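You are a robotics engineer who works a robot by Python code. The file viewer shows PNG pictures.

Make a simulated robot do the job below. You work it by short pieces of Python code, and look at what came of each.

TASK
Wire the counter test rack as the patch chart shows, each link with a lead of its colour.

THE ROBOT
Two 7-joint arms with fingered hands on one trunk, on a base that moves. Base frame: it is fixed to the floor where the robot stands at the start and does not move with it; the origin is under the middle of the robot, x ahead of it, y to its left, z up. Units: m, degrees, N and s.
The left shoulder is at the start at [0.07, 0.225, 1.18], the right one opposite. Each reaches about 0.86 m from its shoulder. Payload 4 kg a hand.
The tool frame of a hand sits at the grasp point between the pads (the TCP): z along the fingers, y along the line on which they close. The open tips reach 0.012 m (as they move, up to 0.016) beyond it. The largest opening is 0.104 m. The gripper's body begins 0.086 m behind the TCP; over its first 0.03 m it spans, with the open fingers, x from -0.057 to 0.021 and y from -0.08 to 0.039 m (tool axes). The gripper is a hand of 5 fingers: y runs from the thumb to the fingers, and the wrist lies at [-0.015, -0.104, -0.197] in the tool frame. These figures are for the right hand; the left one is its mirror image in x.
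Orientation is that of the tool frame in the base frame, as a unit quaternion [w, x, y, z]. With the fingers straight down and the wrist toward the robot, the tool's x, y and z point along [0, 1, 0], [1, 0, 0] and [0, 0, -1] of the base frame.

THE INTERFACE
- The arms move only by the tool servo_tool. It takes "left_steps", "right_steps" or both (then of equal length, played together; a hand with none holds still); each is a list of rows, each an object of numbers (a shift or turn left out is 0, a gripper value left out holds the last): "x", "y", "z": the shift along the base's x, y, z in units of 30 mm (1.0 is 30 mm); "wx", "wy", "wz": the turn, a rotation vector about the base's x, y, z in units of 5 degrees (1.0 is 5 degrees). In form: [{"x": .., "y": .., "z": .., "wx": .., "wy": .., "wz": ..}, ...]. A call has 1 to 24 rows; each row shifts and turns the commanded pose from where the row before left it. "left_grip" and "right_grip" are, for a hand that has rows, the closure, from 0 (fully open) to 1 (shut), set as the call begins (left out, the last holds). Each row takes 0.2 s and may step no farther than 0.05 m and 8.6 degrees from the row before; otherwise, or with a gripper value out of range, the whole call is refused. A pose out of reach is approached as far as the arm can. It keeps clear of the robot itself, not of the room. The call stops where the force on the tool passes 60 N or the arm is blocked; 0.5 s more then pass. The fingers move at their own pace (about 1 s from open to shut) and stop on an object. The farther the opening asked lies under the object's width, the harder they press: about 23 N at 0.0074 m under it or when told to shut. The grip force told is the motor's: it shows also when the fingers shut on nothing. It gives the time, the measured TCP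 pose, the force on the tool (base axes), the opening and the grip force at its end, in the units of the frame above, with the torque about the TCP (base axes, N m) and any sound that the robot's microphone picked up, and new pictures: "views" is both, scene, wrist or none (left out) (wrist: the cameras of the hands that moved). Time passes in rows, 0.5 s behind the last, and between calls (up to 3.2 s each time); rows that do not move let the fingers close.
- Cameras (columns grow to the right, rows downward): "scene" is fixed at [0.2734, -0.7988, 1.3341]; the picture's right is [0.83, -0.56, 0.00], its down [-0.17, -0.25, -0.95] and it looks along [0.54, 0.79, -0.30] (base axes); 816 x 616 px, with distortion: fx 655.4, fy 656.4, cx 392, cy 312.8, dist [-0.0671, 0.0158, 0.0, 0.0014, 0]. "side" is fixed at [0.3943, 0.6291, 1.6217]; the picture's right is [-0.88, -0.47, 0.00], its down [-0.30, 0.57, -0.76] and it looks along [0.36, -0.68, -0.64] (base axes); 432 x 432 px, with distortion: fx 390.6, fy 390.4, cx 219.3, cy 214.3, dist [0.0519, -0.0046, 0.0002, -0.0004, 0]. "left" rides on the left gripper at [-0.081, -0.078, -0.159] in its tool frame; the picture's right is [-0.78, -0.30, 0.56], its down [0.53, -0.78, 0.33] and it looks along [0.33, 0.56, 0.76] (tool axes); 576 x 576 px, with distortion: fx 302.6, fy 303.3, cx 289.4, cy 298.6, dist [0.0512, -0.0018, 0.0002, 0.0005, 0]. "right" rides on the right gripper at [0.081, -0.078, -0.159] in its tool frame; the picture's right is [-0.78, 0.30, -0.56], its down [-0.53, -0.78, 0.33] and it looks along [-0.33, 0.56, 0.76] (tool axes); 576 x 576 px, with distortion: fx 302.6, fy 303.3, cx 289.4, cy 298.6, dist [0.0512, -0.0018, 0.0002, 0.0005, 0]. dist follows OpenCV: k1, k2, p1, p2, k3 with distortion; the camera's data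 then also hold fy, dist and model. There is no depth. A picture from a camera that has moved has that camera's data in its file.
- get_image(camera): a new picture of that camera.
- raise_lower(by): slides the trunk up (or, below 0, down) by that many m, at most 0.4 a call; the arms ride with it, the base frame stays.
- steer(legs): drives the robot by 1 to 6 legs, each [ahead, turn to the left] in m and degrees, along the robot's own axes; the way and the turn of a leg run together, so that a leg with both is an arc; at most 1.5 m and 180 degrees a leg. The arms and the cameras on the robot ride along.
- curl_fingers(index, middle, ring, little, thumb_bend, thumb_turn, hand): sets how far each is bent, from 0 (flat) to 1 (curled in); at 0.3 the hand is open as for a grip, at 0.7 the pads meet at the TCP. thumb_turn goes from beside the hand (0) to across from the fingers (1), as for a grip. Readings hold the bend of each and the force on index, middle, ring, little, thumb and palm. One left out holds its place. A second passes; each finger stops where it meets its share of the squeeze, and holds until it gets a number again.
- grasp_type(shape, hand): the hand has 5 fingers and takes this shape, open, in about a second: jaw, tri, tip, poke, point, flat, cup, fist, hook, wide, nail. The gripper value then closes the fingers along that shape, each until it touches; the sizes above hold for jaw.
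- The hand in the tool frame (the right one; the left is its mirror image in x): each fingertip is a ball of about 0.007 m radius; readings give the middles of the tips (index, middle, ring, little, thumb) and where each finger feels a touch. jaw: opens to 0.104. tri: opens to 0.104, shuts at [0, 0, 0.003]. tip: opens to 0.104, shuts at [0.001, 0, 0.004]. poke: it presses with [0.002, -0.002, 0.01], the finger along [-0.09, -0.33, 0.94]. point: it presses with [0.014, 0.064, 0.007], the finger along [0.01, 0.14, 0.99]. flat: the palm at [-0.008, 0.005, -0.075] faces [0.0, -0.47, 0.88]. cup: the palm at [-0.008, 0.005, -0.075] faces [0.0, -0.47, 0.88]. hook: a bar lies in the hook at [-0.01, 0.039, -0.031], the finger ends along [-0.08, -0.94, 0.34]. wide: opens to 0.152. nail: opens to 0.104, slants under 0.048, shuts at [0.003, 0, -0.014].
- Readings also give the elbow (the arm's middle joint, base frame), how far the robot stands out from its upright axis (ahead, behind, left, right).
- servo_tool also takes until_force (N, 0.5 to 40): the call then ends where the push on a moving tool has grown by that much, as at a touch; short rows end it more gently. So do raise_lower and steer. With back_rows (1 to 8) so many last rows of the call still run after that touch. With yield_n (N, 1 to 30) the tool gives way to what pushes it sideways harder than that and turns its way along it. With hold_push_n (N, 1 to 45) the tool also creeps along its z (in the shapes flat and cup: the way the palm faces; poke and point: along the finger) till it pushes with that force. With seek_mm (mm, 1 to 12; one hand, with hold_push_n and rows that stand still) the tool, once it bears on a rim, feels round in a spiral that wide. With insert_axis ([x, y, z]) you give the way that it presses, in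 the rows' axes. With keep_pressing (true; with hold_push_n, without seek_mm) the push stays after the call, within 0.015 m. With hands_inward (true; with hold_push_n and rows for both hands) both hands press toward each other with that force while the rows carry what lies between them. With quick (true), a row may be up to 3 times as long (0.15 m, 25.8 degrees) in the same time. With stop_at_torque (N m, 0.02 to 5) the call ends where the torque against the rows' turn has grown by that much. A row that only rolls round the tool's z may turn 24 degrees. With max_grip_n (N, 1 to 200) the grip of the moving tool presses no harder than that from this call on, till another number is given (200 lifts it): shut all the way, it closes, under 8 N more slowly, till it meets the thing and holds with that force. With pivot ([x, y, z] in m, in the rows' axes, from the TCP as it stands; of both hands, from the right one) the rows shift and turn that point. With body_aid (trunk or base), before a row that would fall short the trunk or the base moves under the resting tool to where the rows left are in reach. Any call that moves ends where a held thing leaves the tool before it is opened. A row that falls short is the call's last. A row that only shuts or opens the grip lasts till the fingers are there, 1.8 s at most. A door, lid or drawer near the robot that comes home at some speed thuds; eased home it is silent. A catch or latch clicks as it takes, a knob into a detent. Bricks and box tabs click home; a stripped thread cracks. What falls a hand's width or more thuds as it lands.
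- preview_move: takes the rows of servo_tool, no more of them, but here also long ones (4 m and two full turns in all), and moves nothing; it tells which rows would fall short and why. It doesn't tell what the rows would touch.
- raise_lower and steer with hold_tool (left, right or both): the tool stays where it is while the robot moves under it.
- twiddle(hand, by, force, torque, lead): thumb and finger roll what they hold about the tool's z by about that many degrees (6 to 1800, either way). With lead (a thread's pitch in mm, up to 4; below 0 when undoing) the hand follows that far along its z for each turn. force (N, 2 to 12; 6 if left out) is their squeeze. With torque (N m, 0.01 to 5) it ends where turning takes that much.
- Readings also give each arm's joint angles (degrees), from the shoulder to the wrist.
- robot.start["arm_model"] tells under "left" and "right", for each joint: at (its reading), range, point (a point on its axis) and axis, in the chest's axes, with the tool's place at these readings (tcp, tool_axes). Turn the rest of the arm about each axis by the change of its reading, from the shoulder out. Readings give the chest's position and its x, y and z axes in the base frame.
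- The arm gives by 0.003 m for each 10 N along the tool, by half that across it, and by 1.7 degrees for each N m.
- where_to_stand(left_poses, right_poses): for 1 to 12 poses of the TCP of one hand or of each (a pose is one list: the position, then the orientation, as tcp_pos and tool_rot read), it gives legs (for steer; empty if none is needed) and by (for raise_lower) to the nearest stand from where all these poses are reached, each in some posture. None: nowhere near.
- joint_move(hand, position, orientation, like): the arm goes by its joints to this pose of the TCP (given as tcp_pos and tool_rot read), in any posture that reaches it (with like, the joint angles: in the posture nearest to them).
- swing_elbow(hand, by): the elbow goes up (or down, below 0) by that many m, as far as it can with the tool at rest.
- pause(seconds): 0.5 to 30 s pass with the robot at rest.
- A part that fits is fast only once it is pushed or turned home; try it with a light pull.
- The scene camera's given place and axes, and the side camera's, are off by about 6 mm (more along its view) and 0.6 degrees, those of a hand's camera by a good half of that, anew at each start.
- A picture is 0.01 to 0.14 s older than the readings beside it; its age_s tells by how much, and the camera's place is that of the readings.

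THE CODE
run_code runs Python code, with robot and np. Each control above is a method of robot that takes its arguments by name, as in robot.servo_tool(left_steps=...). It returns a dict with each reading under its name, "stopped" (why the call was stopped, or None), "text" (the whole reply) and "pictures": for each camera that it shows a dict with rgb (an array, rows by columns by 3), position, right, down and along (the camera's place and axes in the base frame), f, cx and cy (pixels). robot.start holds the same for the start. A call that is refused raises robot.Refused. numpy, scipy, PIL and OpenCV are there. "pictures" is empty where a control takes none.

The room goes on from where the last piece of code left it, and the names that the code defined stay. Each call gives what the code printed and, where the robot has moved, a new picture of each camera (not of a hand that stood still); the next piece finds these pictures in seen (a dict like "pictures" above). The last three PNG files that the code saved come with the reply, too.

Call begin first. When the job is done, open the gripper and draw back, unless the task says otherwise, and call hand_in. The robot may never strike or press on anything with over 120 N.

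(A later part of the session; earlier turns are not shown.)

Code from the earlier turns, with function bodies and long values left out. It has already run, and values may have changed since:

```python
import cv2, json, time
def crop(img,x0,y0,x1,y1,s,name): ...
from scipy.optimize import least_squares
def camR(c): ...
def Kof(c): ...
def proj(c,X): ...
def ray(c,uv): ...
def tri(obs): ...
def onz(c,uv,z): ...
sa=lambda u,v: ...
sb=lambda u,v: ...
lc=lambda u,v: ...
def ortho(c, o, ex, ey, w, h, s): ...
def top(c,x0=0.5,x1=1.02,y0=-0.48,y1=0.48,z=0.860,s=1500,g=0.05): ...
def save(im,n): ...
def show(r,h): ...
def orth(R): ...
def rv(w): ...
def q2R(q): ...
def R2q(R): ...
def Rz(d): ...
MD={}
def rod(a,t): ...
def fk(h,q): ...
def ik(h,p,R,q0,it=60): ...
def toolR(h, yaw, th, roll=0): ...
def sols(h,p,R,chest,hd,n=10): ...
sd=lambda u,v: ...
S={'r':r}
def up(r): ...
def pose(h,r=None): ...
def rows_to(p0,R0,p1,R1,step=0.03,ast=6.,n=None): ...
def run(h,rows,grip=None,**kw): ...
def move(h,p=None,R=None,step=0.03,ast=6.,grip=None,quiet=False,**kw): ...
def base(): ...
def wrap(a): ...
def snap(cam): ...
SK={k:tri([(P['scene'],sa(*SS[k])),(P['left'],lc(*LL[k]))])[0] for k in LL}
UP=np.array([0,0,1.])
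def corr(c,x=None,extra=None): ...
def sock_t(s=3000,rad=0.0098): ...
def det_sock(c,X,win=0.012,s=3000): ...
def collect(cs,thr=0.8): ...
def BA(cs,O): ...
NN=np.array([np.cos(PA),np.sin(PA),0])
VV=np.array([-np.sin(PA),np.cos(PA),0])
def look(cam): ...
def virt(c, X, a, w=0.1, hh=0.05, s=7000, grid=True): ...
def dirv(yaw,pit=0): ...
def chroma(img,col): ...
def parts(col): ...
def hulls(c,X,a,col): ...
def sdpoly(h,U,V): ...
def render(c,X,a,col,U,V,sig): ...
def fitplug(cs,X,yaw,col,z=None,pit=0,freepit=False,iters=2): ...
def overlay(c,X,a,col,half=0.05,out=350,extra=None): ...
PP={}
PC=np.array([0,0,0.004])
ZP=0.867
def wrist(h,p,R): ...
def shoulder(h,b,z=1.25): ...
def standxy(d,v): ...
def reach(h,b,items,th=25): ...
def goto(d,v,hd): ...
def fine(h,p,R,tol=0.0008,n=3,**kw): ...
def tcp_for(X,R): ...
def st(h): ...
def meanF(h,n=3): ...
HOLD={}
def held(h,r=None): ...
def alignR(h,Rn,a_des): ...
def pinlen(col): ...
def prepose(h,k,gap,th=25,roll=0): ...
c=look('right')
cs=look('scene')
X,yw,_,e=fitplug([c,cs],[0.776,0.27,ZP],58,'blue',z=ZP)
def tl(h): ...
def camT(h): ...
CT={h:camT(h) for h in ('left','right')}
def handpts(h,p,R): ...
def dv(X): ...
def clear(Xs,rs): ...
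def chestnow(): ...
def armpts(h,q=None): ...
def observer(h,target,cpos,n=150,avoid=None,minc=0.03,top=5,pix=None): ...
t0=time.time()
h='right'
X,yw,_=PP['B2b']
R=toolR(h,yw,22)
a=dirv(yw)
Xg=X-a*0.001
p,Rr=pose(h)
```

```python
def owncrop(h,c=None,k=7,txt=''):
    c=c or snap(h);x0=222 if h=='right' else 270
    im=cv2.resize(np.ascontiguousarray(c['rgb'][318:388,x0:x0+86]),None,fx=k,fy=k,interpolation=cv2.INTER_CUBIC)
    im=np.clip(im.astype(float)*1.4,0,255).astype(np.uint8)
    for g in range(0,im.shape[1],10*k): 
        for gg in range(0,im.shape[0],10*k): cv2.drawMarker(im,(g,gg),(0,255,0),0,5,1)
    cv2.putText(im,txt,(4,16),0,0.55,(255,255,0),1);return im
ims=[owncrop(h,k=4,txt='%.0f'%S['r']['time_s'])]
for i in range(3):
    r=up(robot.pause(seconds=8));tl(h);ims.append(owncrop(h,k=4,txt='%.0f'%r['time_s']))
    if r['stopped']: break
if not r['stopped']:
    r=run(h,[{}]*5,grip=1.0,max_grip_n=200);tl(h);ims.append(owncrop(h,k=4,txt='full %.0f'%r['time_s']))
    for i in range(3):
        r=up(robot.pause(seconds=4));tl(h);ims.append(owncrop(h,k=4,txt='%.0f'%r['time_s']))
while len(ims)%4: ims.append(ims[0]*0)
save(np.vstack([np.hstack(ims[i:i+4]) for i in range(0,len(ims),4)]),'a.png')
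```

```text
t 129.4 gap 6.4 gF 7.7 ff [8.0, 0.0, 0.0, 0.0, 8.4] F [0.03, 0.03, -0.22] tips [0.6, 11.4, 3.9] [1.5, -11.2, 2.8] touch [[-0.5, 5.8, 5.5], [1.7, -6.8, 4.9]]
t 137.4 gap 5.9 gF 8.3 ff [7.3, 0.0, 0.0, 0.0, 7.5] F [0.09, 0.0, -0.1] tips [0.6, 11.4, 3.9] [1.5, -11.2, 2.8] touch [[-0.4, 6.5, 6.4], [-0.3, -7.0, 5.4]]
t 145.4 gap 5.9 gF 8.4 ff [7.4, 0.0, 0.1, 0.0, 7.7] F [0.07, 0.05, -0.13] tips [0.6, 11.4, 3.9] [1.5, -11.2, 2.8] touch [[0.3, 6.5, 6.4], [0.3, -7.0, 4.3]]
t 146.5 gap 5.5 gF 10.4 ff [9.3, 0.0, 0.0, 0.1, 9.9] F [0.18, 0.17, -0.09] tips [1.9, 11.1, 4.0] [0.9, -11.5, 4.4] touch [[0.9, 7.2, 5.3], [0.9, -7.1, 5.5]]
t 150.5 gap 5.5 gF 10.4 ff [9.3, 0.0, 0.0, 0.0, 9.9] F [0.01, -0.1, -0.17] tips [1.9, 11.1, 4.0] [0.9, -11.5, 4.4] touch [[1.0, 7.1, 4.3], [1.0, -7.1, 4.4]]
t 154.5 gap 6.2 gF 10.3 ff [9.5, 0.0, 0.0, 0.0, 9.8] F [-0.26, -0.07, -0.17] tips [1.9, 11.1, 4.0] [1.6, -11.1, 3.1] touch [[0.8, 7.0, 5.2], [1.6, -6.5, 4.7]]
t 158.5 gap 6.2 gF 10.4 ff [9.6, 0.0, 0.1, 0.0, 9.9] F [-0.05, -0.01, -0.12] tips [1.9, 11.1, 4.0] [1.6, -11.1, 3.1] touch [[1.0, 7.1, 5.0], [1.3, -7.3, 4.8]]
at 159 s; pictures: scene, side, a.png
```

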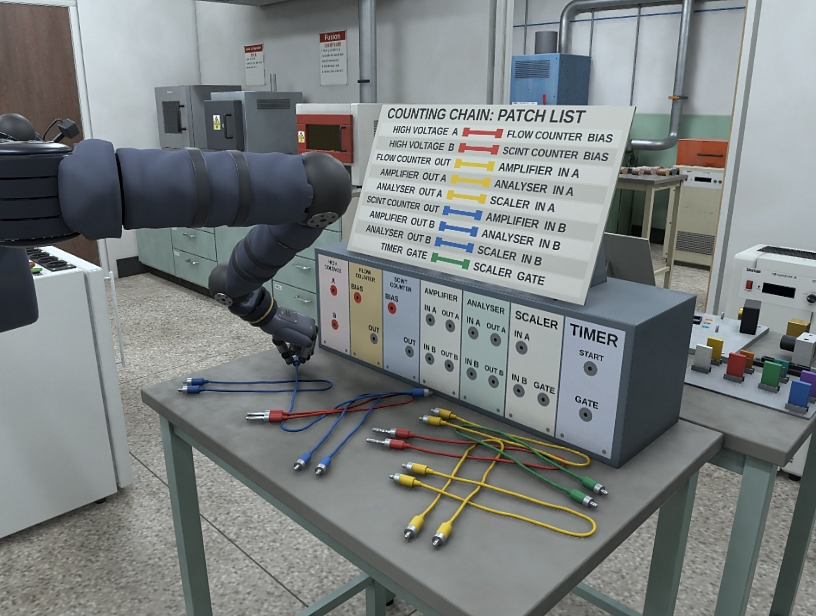

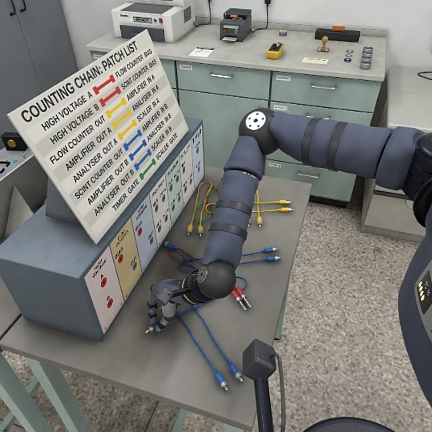

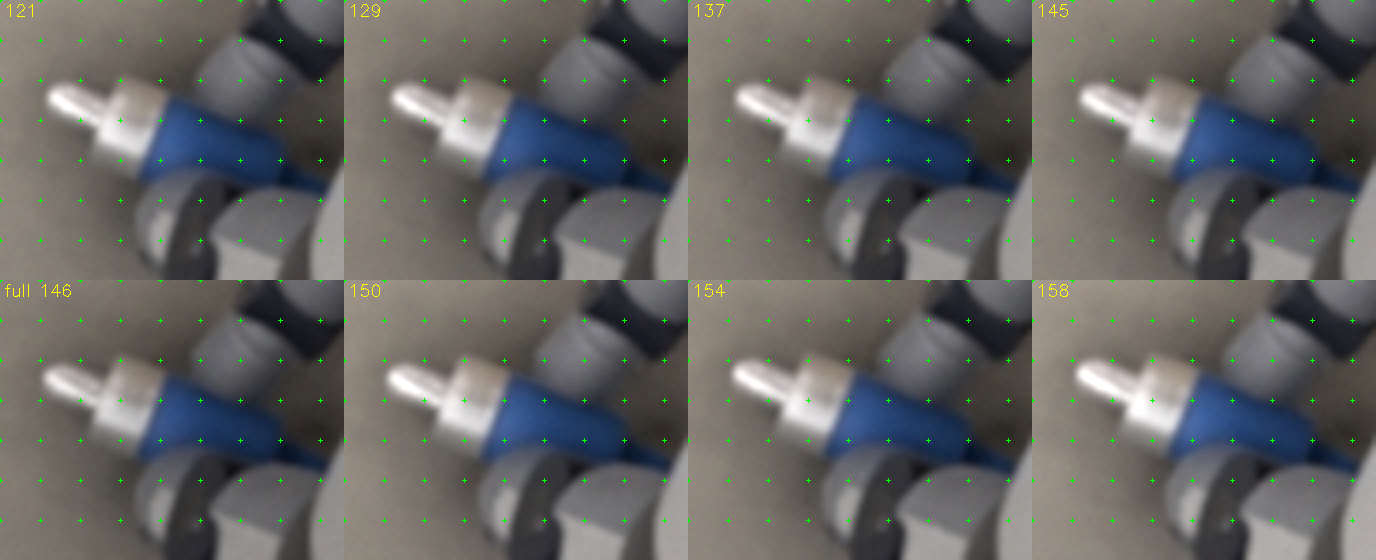

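```python
# calibrate the side camera roughly from plugs seen at the start
cs=look('scene');cd=look('side');c=look('right')
save(np.vstack([top(cs,x0=0.55,x1=0.98,y0=-0.2,y1=0.35,s=1800,z=0.863),top(c,x0=0.55,x1=0.98,y0=-0.2,y1=0.35,s=1800,z=0.863)]),'a.png')
crop(cd['rgb'],110,190,310,400,5,'b.png')
```

```text
at 159 s; pictures: a.png, b.png
```

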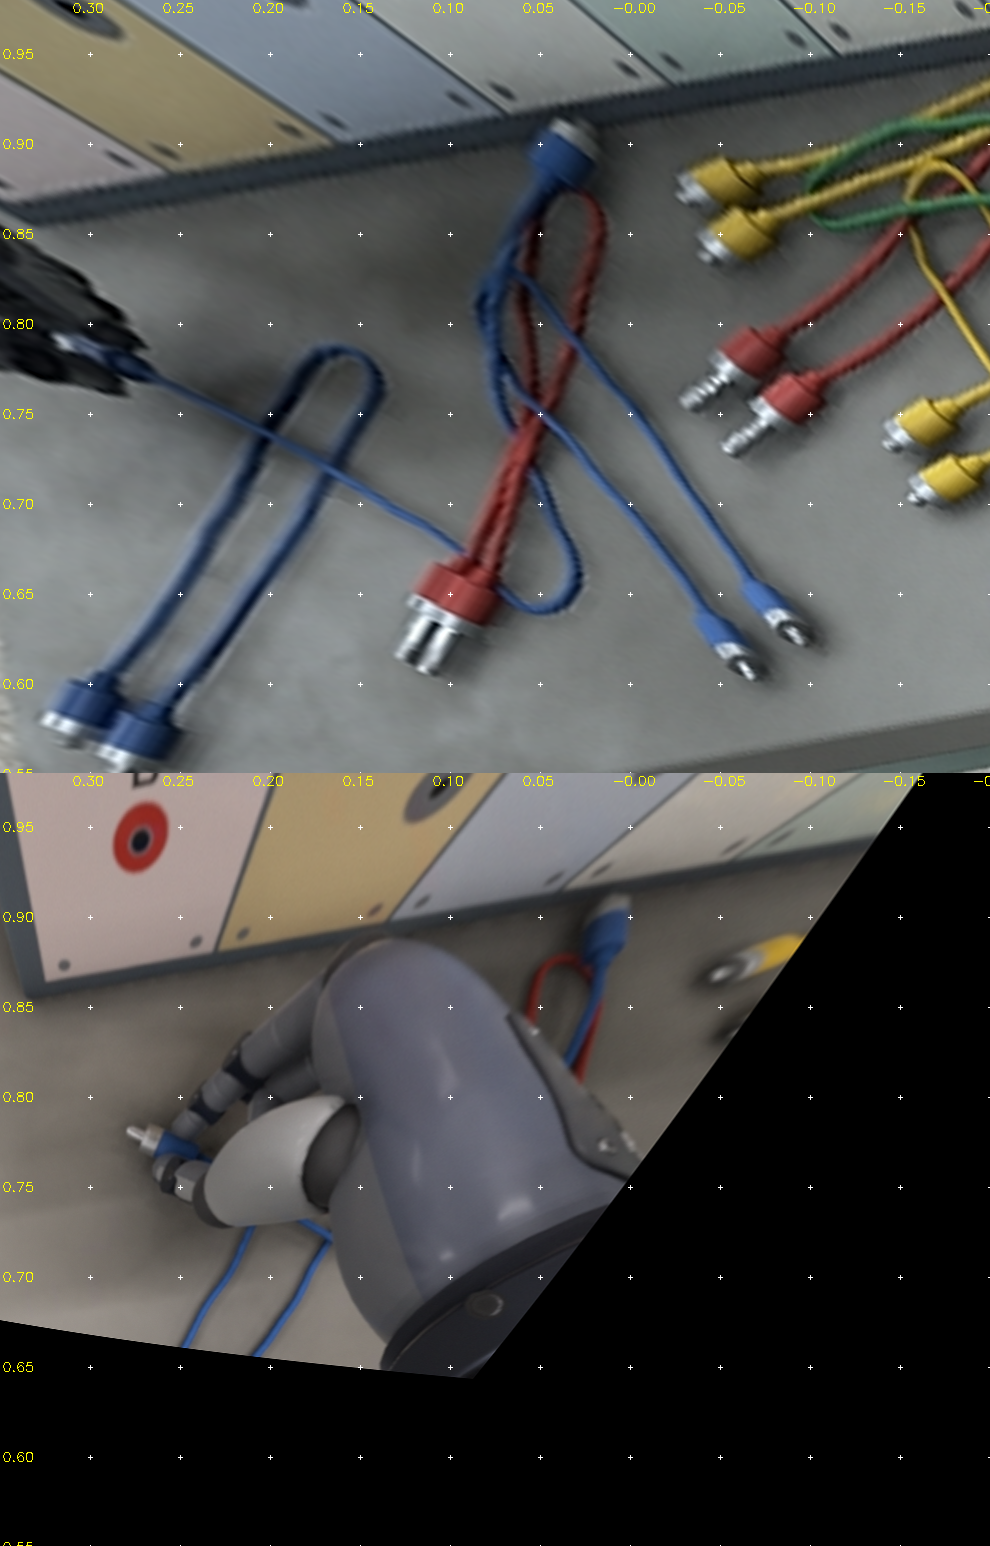

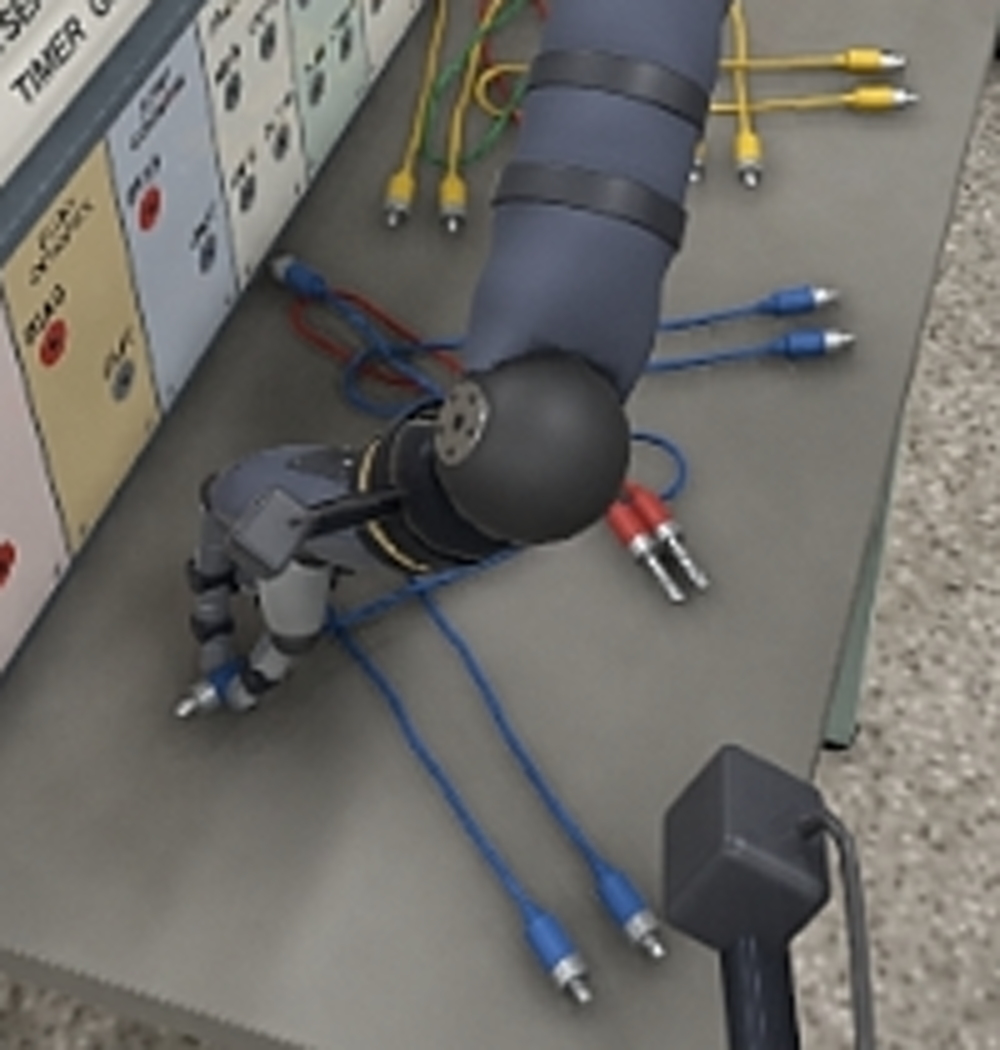

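```python
r=run(h,[{'z':-0.002/0.03}]*8,until_force=2.5);tl(h)
r=run(h,[{}]*3,grip=0.76,max_grip_n=5);p,Rr=pose(h)
move(h,p+UP*0.05-dirv(yw)*0.04,Rr,quiet=True)
c=look(h);cs=look('scene');X,yw,_,e=fitplug([c,cs],X,yw,'blue',z=ZP);print(X,yw,e);PP['B2b']=(X,yw,'blue')
up(robot.grasp_type(shape='nail',hand=h));run(h,[{}]*2,grip=0.76);tl(h)
PN=np.array([0.0025,0,-0.014]);R=toolR(h,yw,22)
tg=lambda dz:X+UP*dz-R@PN
move(h,tg(0.03),R,quiet=True);move(h,tg(0.012),R,quiet=True);print(fine(h,tg(0.012),R)*1e3)
r=run(h,[{'z':-0.0015/0.03}]*12,until_force=3);p,Rr=pose(h);print('pinch',p+Rr@PN)
r=run(h,[{'z':-0.001/0.03},{},{},{}]);tl(h);print(r['right_touch'])
save(np.hstack([owncrop(h),cv2.resize(np.ascontiguousarray(snap('scene')['rgb'][320:390,255:341]),None,fx=7,fy=7,interpolation=cv2.INTER_CUBIC)]),'a.png')
```

```text
STOPPED: stopped in row 8 (right hand): the force on the tool changed by as much as was asked; the commanded pose now lies on the row's line, as far along as the tool got
t 160.6 gap 5.8 gF 13.9 ff [11.9, 0.0, 0.0, 0.1, 12.7] F [-0.3, 0.1, 0.6] tips [2.3, 10.0, 4.3] [1.6, -11.1, 3.1] touch [[1.6, 5.9, 5.2], [0.6, -7.7, 5.9]]
[0.7652 0.2543 0.8669] 68.51109493220487 0.08235415729253158
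t 166.6 gap 25.5 gF 0.0 ff [0.1, 0.0, 0.1, 0.0, 0.1] F [-0.12, 0.07, -0.18] tips [2.5, 20.3, -13.9] [2.7, -21.5, -14.8] touch ['--', '--']
[ 0.8342 -0.0988 -0.2294]
STOPPED: stopped in row 11 (right hand): the force on the tool changed by as much as was asked; the commanded pose now lies on the row's line, as far along as the tool got
pinch [0.7659 0.2551 0.8682]
t 173.5 gap 25.7 gF 0.1 ff [0.1, 0.1, 0.1, 0.1, 2.4] F [-0.74, 0.27, 2.37] tips [2.5, 20.3, -13.9] [2.6, -19.8, -15.4] touch ['--', [-2.3, -23.3, -6.3]]
[None, None, None, None, [-0.0023, -0.0233, -0.0063]]
at 174 s; pictures: scene, right, side, a.png
```

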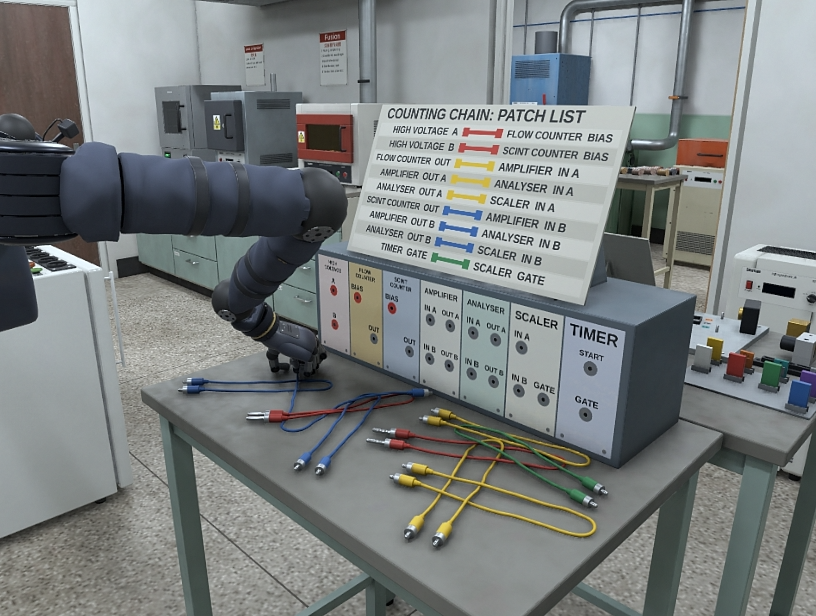

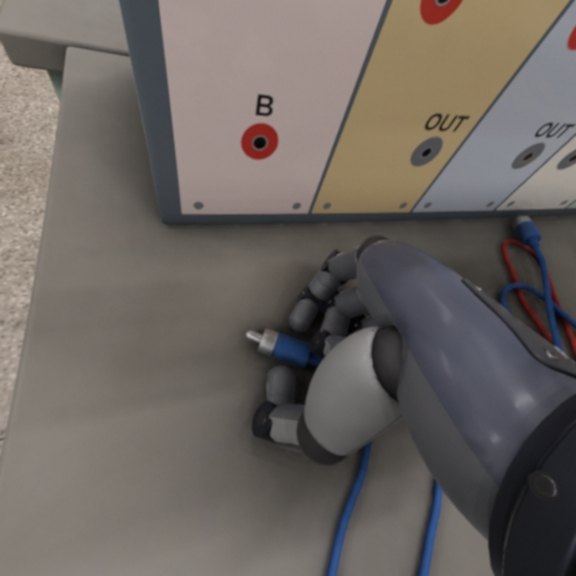

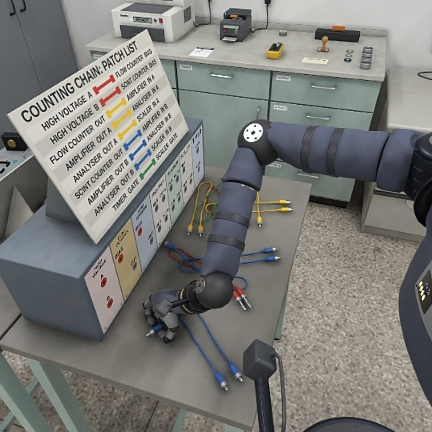

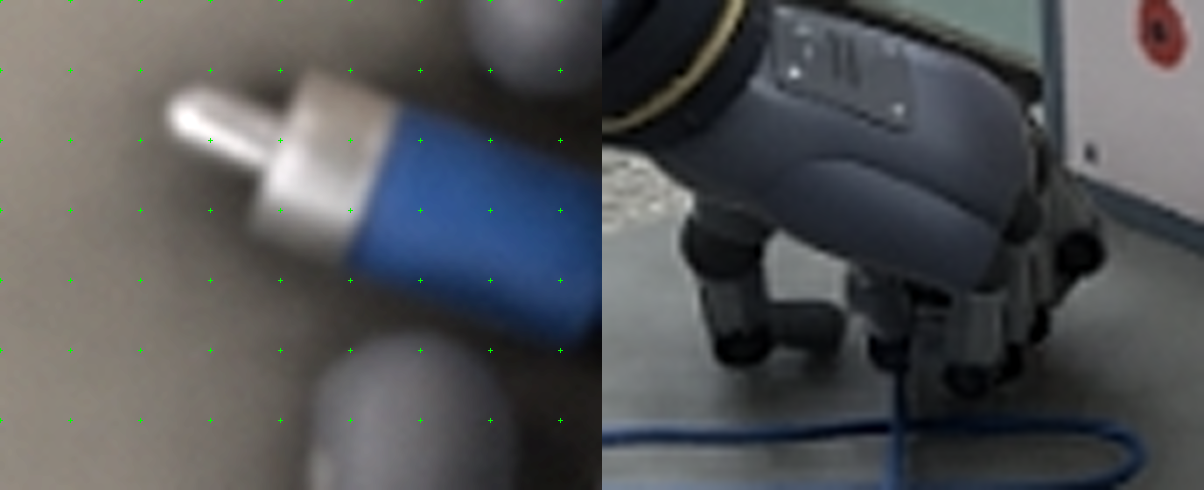

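```python
def owncrop(h,c=None,k=4,txt=''):
    c=c or snap(h);x0=226 if h=='right' else 264
    im=cv2.resize(np.ascontiguousarray(c['rgb'][316:392,x0:x0+86]),None,fx=k,fy=k,interpolation=cv2.INTER_CUBIC)
    im=np.clip(im.astype(float)*1.4,0,255).astype(np.uint8)
    for g in range(0,im.shape[1],10*k): 
        for gg in range(0,im.shape[0],10*k): cv2.drawMarker(im,(g,gg),(0,255,0),0,5,1)
    cv2.putText(im,txt,(4,16),0,0.55,(255,255,0),1);return im
def sheet(ims,n=4,name='a.png'):
    ims=list(ims)
    while len(ims)%n and len(ims)>n: ims.append(ims[0]*0)
    save(np.vstack([np.hstack(ims[i:i+n]) for i in range(0,len(ims),n)]),name)
ims=[]
r=run(h,[{}]*5,grip=1.0,max_grip_n=5);tl(h);ims.append(owncrop(h,txt='5N table'))
r=run(h,[{'z':0.004/0.03}]*3+[{}]*2);tl(h);ims.append(owncrop(h,txt='lift'))
r=run(h,[{}]*5,grip=1.0,max_grip_n=200);tl(h);ims.append(owncrop(h,txt='full'))
r=run(h,[{}]*20);tl(h);ims.append(owncrop(h,txt='wait'))
for dyaw in (-25,-25,25,25):
    if r['stopped']: break
    r=run(h,[{'wz':dyaw/5/8}]*8+[{}]*4);tl(h);ims.append(owncrop(h,txt='yaw %d'%dyaw))
sheet(ims)
```

```text
t 175.1 gap 9.9 gF 3.0 ff [4.3, 0.0, 0.1, 0.0, 4.0] F [-0.23, 0.04, 1.91] tips [2.8, 11.4, -14.8] [2.5, -13.5, -14.8] touch [[2.5, 9.0, -13.5], [1.8, -9.1, -14.5]]
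t 176.2 gap 10.0 gF 2.6 ff [3.0, 0.0, 0.0, 0.0, 3.3] F [0.04, -0.08, 0.01] tips [2.8, 11.4, -14.8] [2.5, -13.5, -14.8] touch [[3.1, 6.1, -13.5], [2.2, -7.9, -14.9]]
t 177.3 gap 7.7 gF 10.3 ff [9.3, 0.1, 0.1, 0.1, 9.4] F [0.2, -0.08, -0.19] tips [3.8, 9.5, -14.1] [2.5, -13.0, -15.8] touch [[4.1, 6.7, -13.2], [2.9, -7.4, -15.3]]
t 181.4 gap 7.6 gF 10.7 ff [9.9, 0.0, 0.0, 0.1, 10.0] F [0.0, -0.18, -0.19] tips [3.8, 9.5, -14.1] [4.1, -13.6, -14.2] touch [[3.8, 6.2, -12.2], [4.4, -8.2, -14.9]]
t 183.9 gap 7.6 gF 10.8 ff [10.0, 0.0, 0.0, 0.0, 9.7] F [0.0, 0.2, -0.18] tips [3.8, 9.5, -14.1] [4.1, -13.6, -14.2] touch [[4.3, 6.4, -12.9], [3.8, -8.0, -14.9]]
t 186.4 gap 7.4 gF 11.0 ff [8.8, 0.1, 0.0, 0.0, 8.9] F [-0.07, -0.11, 0.11] tips [3.8, 9.5, -14.1] [4.0, -13.3, -14.8] touch [[4.6, 5.5, -13.0], [3.3, -8.3, -14.5]]
t 189.0 gap 7.3 gF 10.8 ff [8.7, 0.1, 0.0, 0.0, 9.0] F [0.1, 0.31, -0.22] tips [3.8, 9.5, -14.1] [4.1, -13.3, -15.5] touch [[4.3, 5.7, -12.7], [4.8, -8.1, -13.8]]
t 191.5 gap 7.2 gF 9.9 ff [8.7, 0.1, 0.0, 0.0, 9.0] F [0.06, -0.12, -0.17] tips [3.8, 9.5, -14.1] [4.1, -13.3, -15.5] touch [[3.8, 5.4, -13.1], [4.7, -7.2, -14.1]]
at 192 s; pictures: scene, right, side, a.png
```

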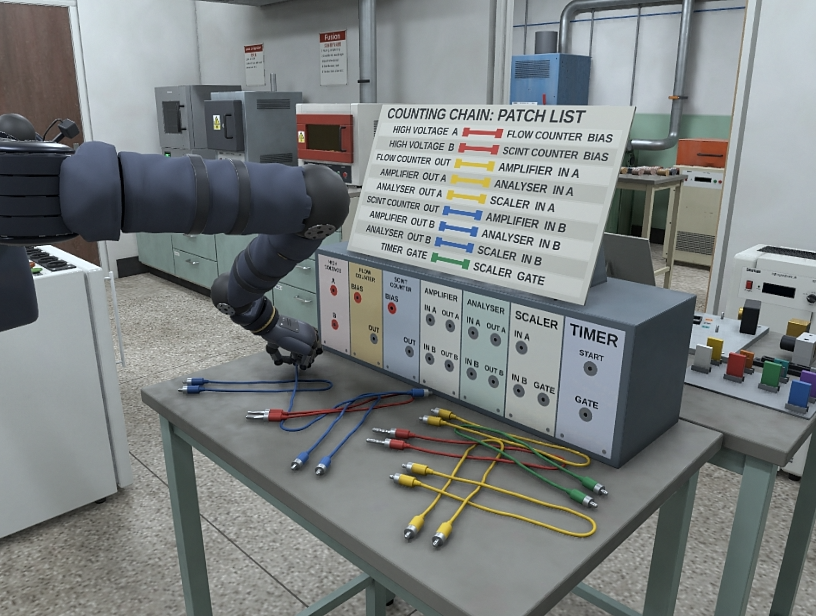

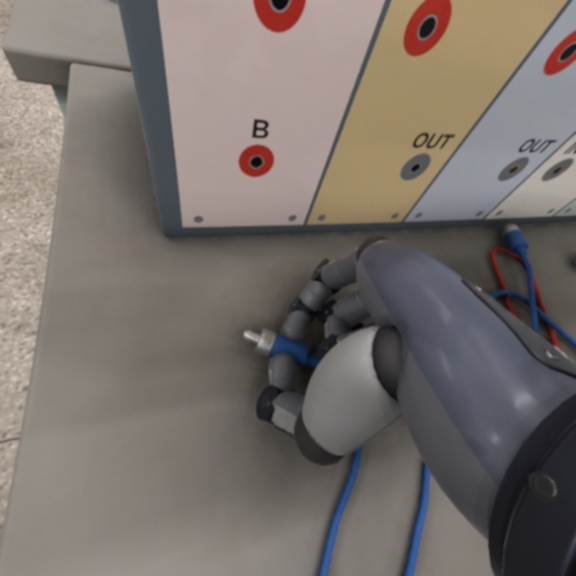

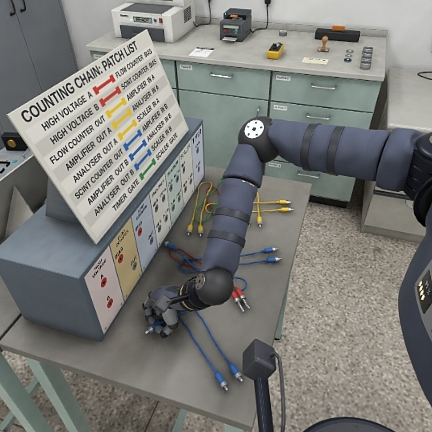

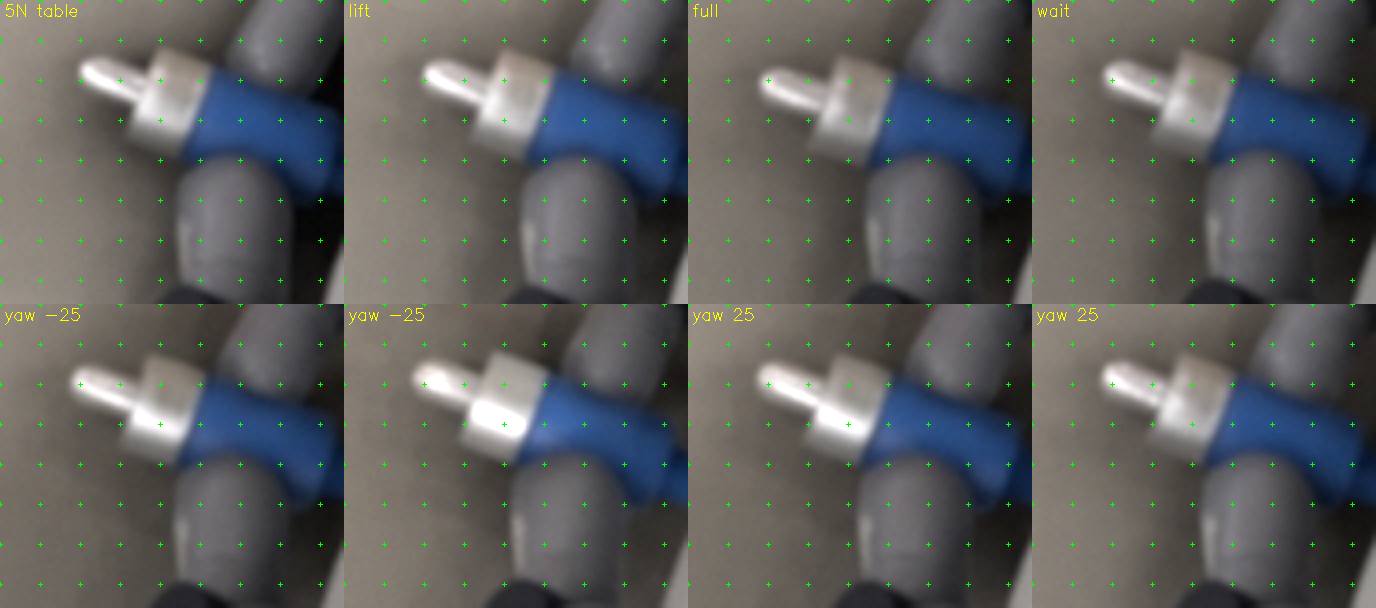

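```python
r=run(h,[{'z':-0.002/0.03}]*8,until_force=2.5,max_grip_n=5)
r=run(h,[{}]*3,grip=0.76);p,Rr=pose(h)
move(h,p+UP*0.07,Rr,quiet=True)
up(robot.grasp_type(shape='tip',hand=h));run(h,[{}]*2,grip=0.78)
R=toolR(h,15,30)
move(h,tcp_for([0.80,0.045,0.94],R),R)
c=look(h);cs=look('scene')
X,yw,pt,e=fitplug([c,cs],[0.888,0.03,ZP],-17,'blue',freepit=True);print(X,yw,pt,e,dv(X));PP['B2a']=(X,yw,'blue')
save(np.hstack([overlay(x,X,dirv(yw,pt),'blue',out=450) for x in (c,cs)]),'a.png')
```

```text
STOPPED: stopped in row 8 (right hand): the force on the tool changed by as much as was asked; the commanded pose now lies on the row's line, as far along as the tool got
right at [0.7993 0.0428 0.9451] err 2.7mm 0.4deg F [-0.6, 0.6, 0.4] q [90, 51, -118, 113, -137, 96, -1] elb z 1.25
[0.8795 0.0259 0.8703] -17.68520075558927 -7.378488653433938 0.10388452916685696 (array([0.029]), array([0.0459]))
at 202 s; pictures: scene, right, side, a.png
```

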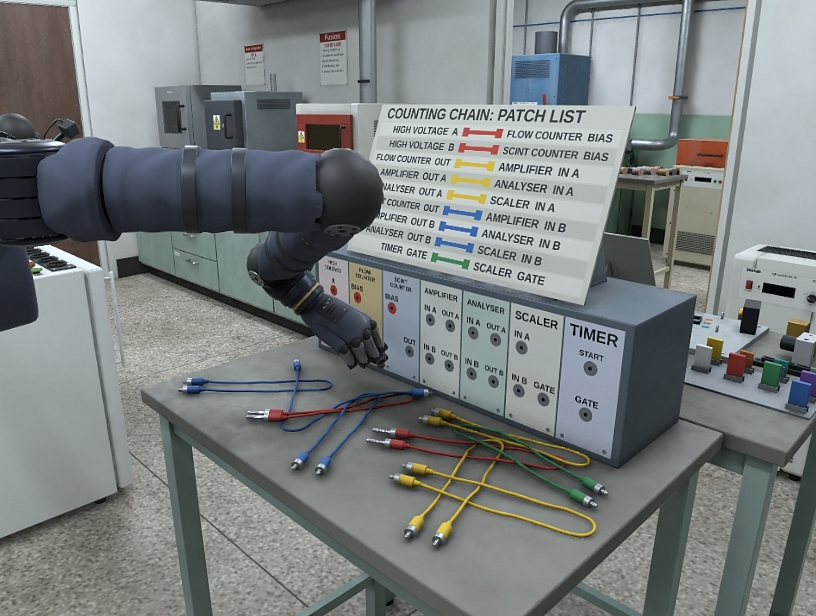

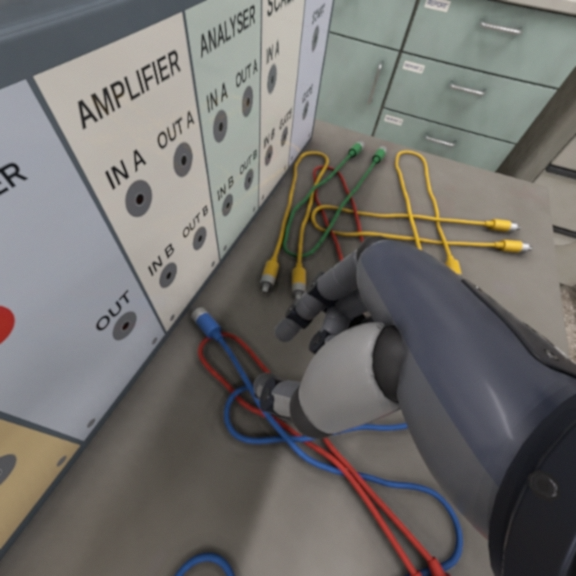

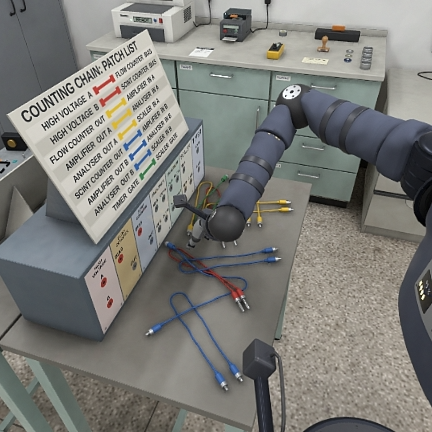

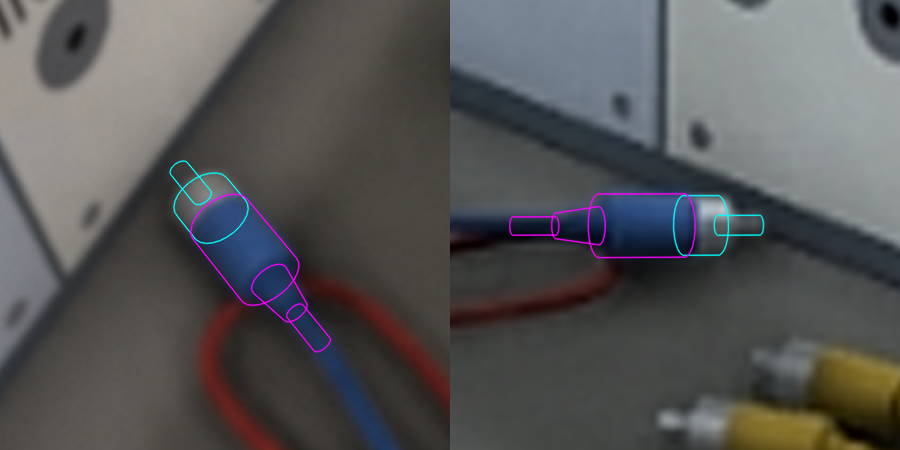

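```python
def grasp(h,X,yaw,th,col,roll=0,plugyaw=None,pit=0,op=0.78,back=0.001,F=5,hover=0.03,press=0.0008):
    R=toolR(h,yaw,th,roll);a=dirv(yaw if plugyaw is None else plugyaw,pit);Xg=np.array(X)-a*back
    r=move(h,tcp_for(Xg+UP*hover,R),R,quiet=True,grip=op,max_grip_n=F)
    if r['stopped']: return False
    t=tcp_for(np.r_[Xg[:2],0.878],R)
    r=move(h,t,R,quiet=True,step=0.008,until_force=6)
    if r['stopped']: tl(h);return False
    e=fine(h,t,R);r=run(h,[{'z':-0.0015/0.03}]*9,until_force=3)
    r=run(h,[{'z':-press/0.03},{},{},{}]);p,Rr=pose(h);print('pinch at',p+Rr@PC,'aim',Xg);tl(h)
    if (p+Rr@PC)[2]>max(0.8712,X[2]+0.002): print('too high, not closing');return False
    r=run(h,[{}]*4,grip=1.0,max_grip_n=F);p,Rr=pose(h);tl(h)
    Xt=Rr.T@(np.array(X)-p);Xt[1]=-0.0005;at=Rr.T@a;at[1]=0;at/=np.linalg.norm(at)
    HOLD[h]=dict(X=Xt,a=at,col=col);return True
ok=grasp(h,X,0,33,'blue',plugyaw=yw,pit=pt,op=0.76)
ims=[owncrop(h,txt='closed')]
if ok:
    r=run(h,[dict(x=-0.003/0.03,z=0.004/0.03)]*4+[{}]*2);tl(h);ims.append(owncrop(h,txt='lift'))
    Xh,ah=held(h);ims+=[cv2.resize(overlay(look(k),Xh,ah,'blue',half=0.035,out=344),(344,304)) for k in (h,'scene')]
sheet(ims);print(HOLD)
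```

```text
STOPPED: stopped in row 9 (right hand): the force on the tool changed by as much as was asked; the commanded pose now lies on the row's line, as far along as the tool got
pinch at [0.8788 0.0268 0.8696] aim [0.8786 0.0262 0.8705]
t 209.2 gap 24.9 gF 0.1 ff [0.8, 0.1, 0.0, 0.0, 1.3] F [0.03, 0.17, 2.46] tips [0.0, 20.0, 3.4] [0.1, -21.2, 2.6] touch [[-6.0, 21.0, 10.8], [-4.6, -22.3, 11.8]]
t 210.5 gap 5.9 gF 5.0 ff [6.1, 0.0, 0.0, 0.1, 7.4] F [-0.42, 0.66, 2.69] tips [1.4, 11.3, 5.7] [1.5, -14.1, 3.7] touch [[1.5, 6.0, 5.7], [-1.0, -10.3, 5.5]]
t 212.6 gap 6.4 gF 3.6 ff [4.2, 0.0, 0.1, 0.0, 4.3] F [0.24, -0.01, -0.33] tips [1.4, 11.3, 5.7] [0.0, -13.3, 3.3] touch [[2.0, 7.8, 5.2], [-0.9, -8.4, 2.8]]
{'right': {'X': array([ 0.0013, -0.0005,  0.004 ]), 'a': array([0.7558, 0.    , 0.6548]), 'col': 'blue'}}
at 213 s; pictures: scene, right, side, a.png
```

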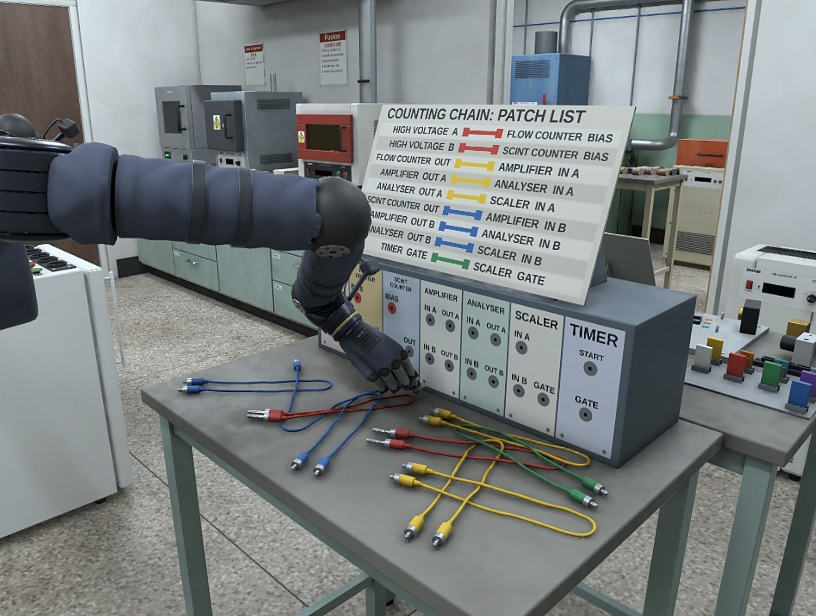

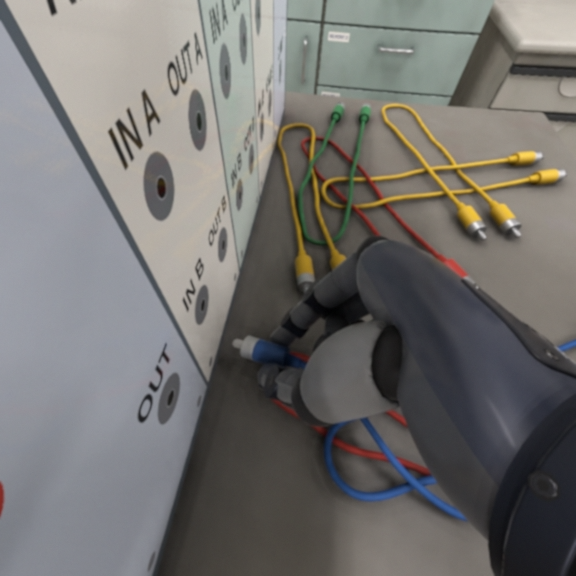

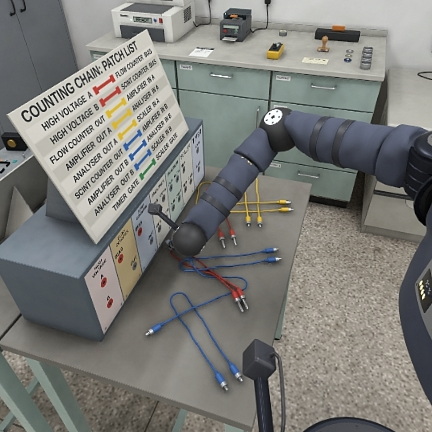

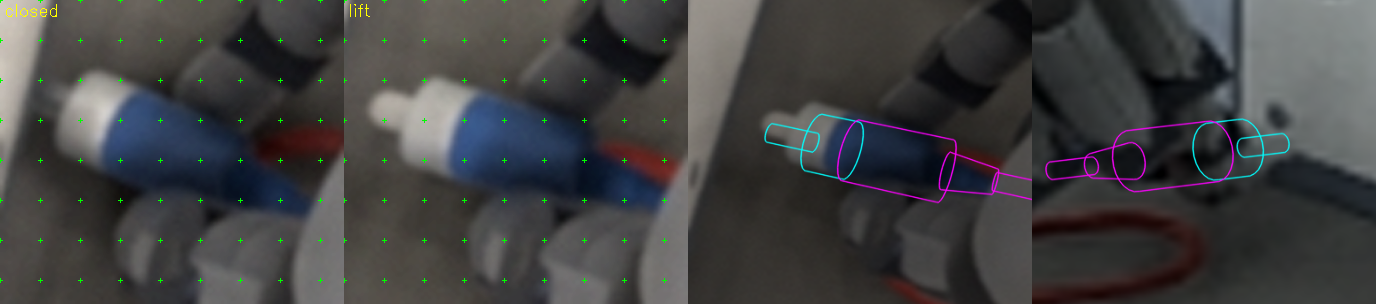

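```python
# average the camera-in-tool pose: nominal mount + fitted correction
def toolcam(h,c):
    d=dict(c);d['position']=CT[h][0];d['right'],d['down'],d['along']=CT[h][1];return d
acc={k:[] for k in ('left','right')}
for i in range(6):
    r=up(robot.servo_tool(left_steps=[{'z':0.02*(-1)**i}],right_steps=[{'z':0.02*(-1)**i}],views='wrist'))
    for k in acc:
        c=dict(r['pictures'][k]);c['cam']=k;c=corr(c);p,R=pose(k,r);acc[k].append((R.T@(c['position']-p),camR(c)@R))
for k in acc:
    print(k,np.array([a for a,b in acc[k]]).std(0)*1e3);CT[k]=(np.mean([a for a,b in acc[k]],0),orth(np.mean([b for a,b in acc[k]],0)),CT[k][2]);print(CT[k][0])
def at_of(h,th,yt):
    th,yt=np.radians([th,yt]);return np.array([np.cos(th)*np.cos(yt)*(1 if h=='right' else -1),np.sin(yt),np.sin(th)*np.cos(yt)])
def ang_of(h,a): return np.degrees(np.arctan2(a[2],abs(a[0]))),np.degrees(np.arcsin(a[1]))
def fithand(h,c=None,tip=None,other=None,verbose=True,off0=None):
    c=toolcam(h,c or snap(h));H=HOLD[h];col=H['col'];th0,yt0=ang_of(h,H['a']);x=np.r_[H['X']*1e3,th0,yt0]
    tips=np.array(S['r'][h+'_fingertips']);thumb=tips[4];ym=(tips[0][1]+tips[4][1])/2*1e3
    if 'off' not in H:
        n0=np.array([-H['a'][2]*np.sign(H['a'][0]),0,abs(H['a'][0])]);H['off']=float((H['X']-PC)@n0*1e3);H['th0']=th0
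    ch=chroma2(c['rgb'],col)
    occ=np.zeros(ch.shape,np.uint8);tu=proj(c,thumb)[0];sg=1 if h=='right' else -1
    cv2.circle(occ,(int(round(tu[0]-2*sg)),int(round(tu[1]))),17,1,-1)
    poly=np.array([(272,362),(296,366),(303,358),(320,335),(340,335),(340,420),(262,420)]);poly=poly if h=='right' else poly*[-1,1]+[579,-1]
    cv2.fillPoly(occ,[poly.astype(np.int32)],1)
    for it in range(2):
        X0=x[:3]/1e3;a0=at_of(h,x[3],x[4]);uv=proj(c,[X0-a0*0.017,X0+a0*0.014]);m=np.zeros(ch.shape,np.uint8)
        cv2.line(m,tuple(int(round(t)) for t in uv[0]),tuple(int(round(t)) for t in uv[1]),1,46 if it==0 else 34);V,U=np.nonzero((m>0)&(occ==0));t=ch[V,U];U=U.astype(float);V=V.astype(float)
        def f(y):
            a=at_of(h,y[3],y[4]);X=y[:3]/1e3;n=np.array([-np.sin(np.radians(y[3]))*sg,0,np.cos(np.radians(y[3]))])
            r=[render(c,X,a,col,U,V,1.0 if it==0 else 0.55)-t,[((X-PC)@n*1e3-H['off'])/1.0,(y[1]-ym)/1.5,(y[3]-H['th0'])/10,y[4]/8]]
            if tip is not None: r.append((proj(c,X+a*(pinlen(col)-0.002))[0]-tip)*2)
            return np.concatenate(r)
        s=least_squares(f,x,jac=lambda y:np.array([(f(y+d)-f(y-d))/0.2 for d in np.eye(5)*0.1]).T,loss='soft_l1',f_scale=0.4,max_nfev=15);x=s.x
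    H['X']=x[:3]/1e3;H['a']=at_of(h,x[3],x[4])
    if verbose: print('in hand X',np.round(x[:3],1),'th %.1f yt %.1f rms %.2f'%(x[3],x[4],np.sqrt((s.fun**2).mean())),'tip',np.round((H['X']+H['a']*pinlen(col))*1e3,1))
    return c
def chroma2(img,col):
    f=img.astype(np.float32);R,G,B=f[...,0],f[...,1],f[...,2];s=R+G+B+10
    if col=='blue': return np.clip(((B-R)/s-0.02)/0.22,0,1)
    if col=='red': return np.clip(((R-np.maximum(G,B))/s-0.07)/0.25,0,1)*(G<0.75*R)
    if col=='yellow': return np.clip(((np.minimum(R,G*1.2)-B)/s-0.09)/0.22,0,1)
    if col=='green': return np.clip(((G-R)/s-0.01)/0.17,0,1)
def bright(c,g=1.35):
    d=dict(c);d['rgb']=np.clip(c['rgb'].astype(float)*g,0,255).astype(np.uint8);return d
def handview(h,c,out=450,extra=None):
    H=HOLD[h];red=H['col']=='red';im=overlay(bright(c),H['X'],H['a'],H['col'],half=0.05 if red else 0.032,out=out,extra=extra);return im
c=fithand(h);ims=[handview(h,c)]
pp,Rp=prepose(h,'AIB',0.012,th=35)
move(h,pp-NN*0.005,Rp,step=0.008,ast=3);tl(h)
c=fithand(h);ims.append(handview(h,c));Xh,ah=held(h)
ims.append(overlay(bright(look('scene')),Xh,ah,'blue',half=0.04,out=450,extra=[SK['AIB']]));sheet(ims,3)
```

```text
left [0.2553 0.1621 0.1495]
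[-0.0775 -0.0775 -0.1552]
right [0.1349 0.7011 1.2773]
[ 0.0778 -0.0753 -0.1552]
in hand X [ 4.2 -0.3  5.8] th 30.8 yt 1.9 rms 0.10 tip [28.2  0.7 20.1]
right at [0.8601 0.0171 0.9266] err 3.7mm 0.3deg F [0.1, -0.3, -0.8] q [88, 50, -118, 100, -137, 88, -6] elb z 1.24
t 216.6 gap 6.4 gF 2.8 ff [4.4, 0.0, 0.1, 0.0, 4.3] F [0.1, -0.3, -0.8] tips [1.4, 11.3, 5.7] [-0.2, -13.5, 2.1] touch [[2.2, 6.8, 5.4], [-0.8, -8.2, 3.7]]
in hand X [ 4.  -0.1  6.1] th 30.6 yt 2.6 rms 0.11 tip [28.   1.2 20.3]
at 217 s; pictures: scene, right, side, a.png
```

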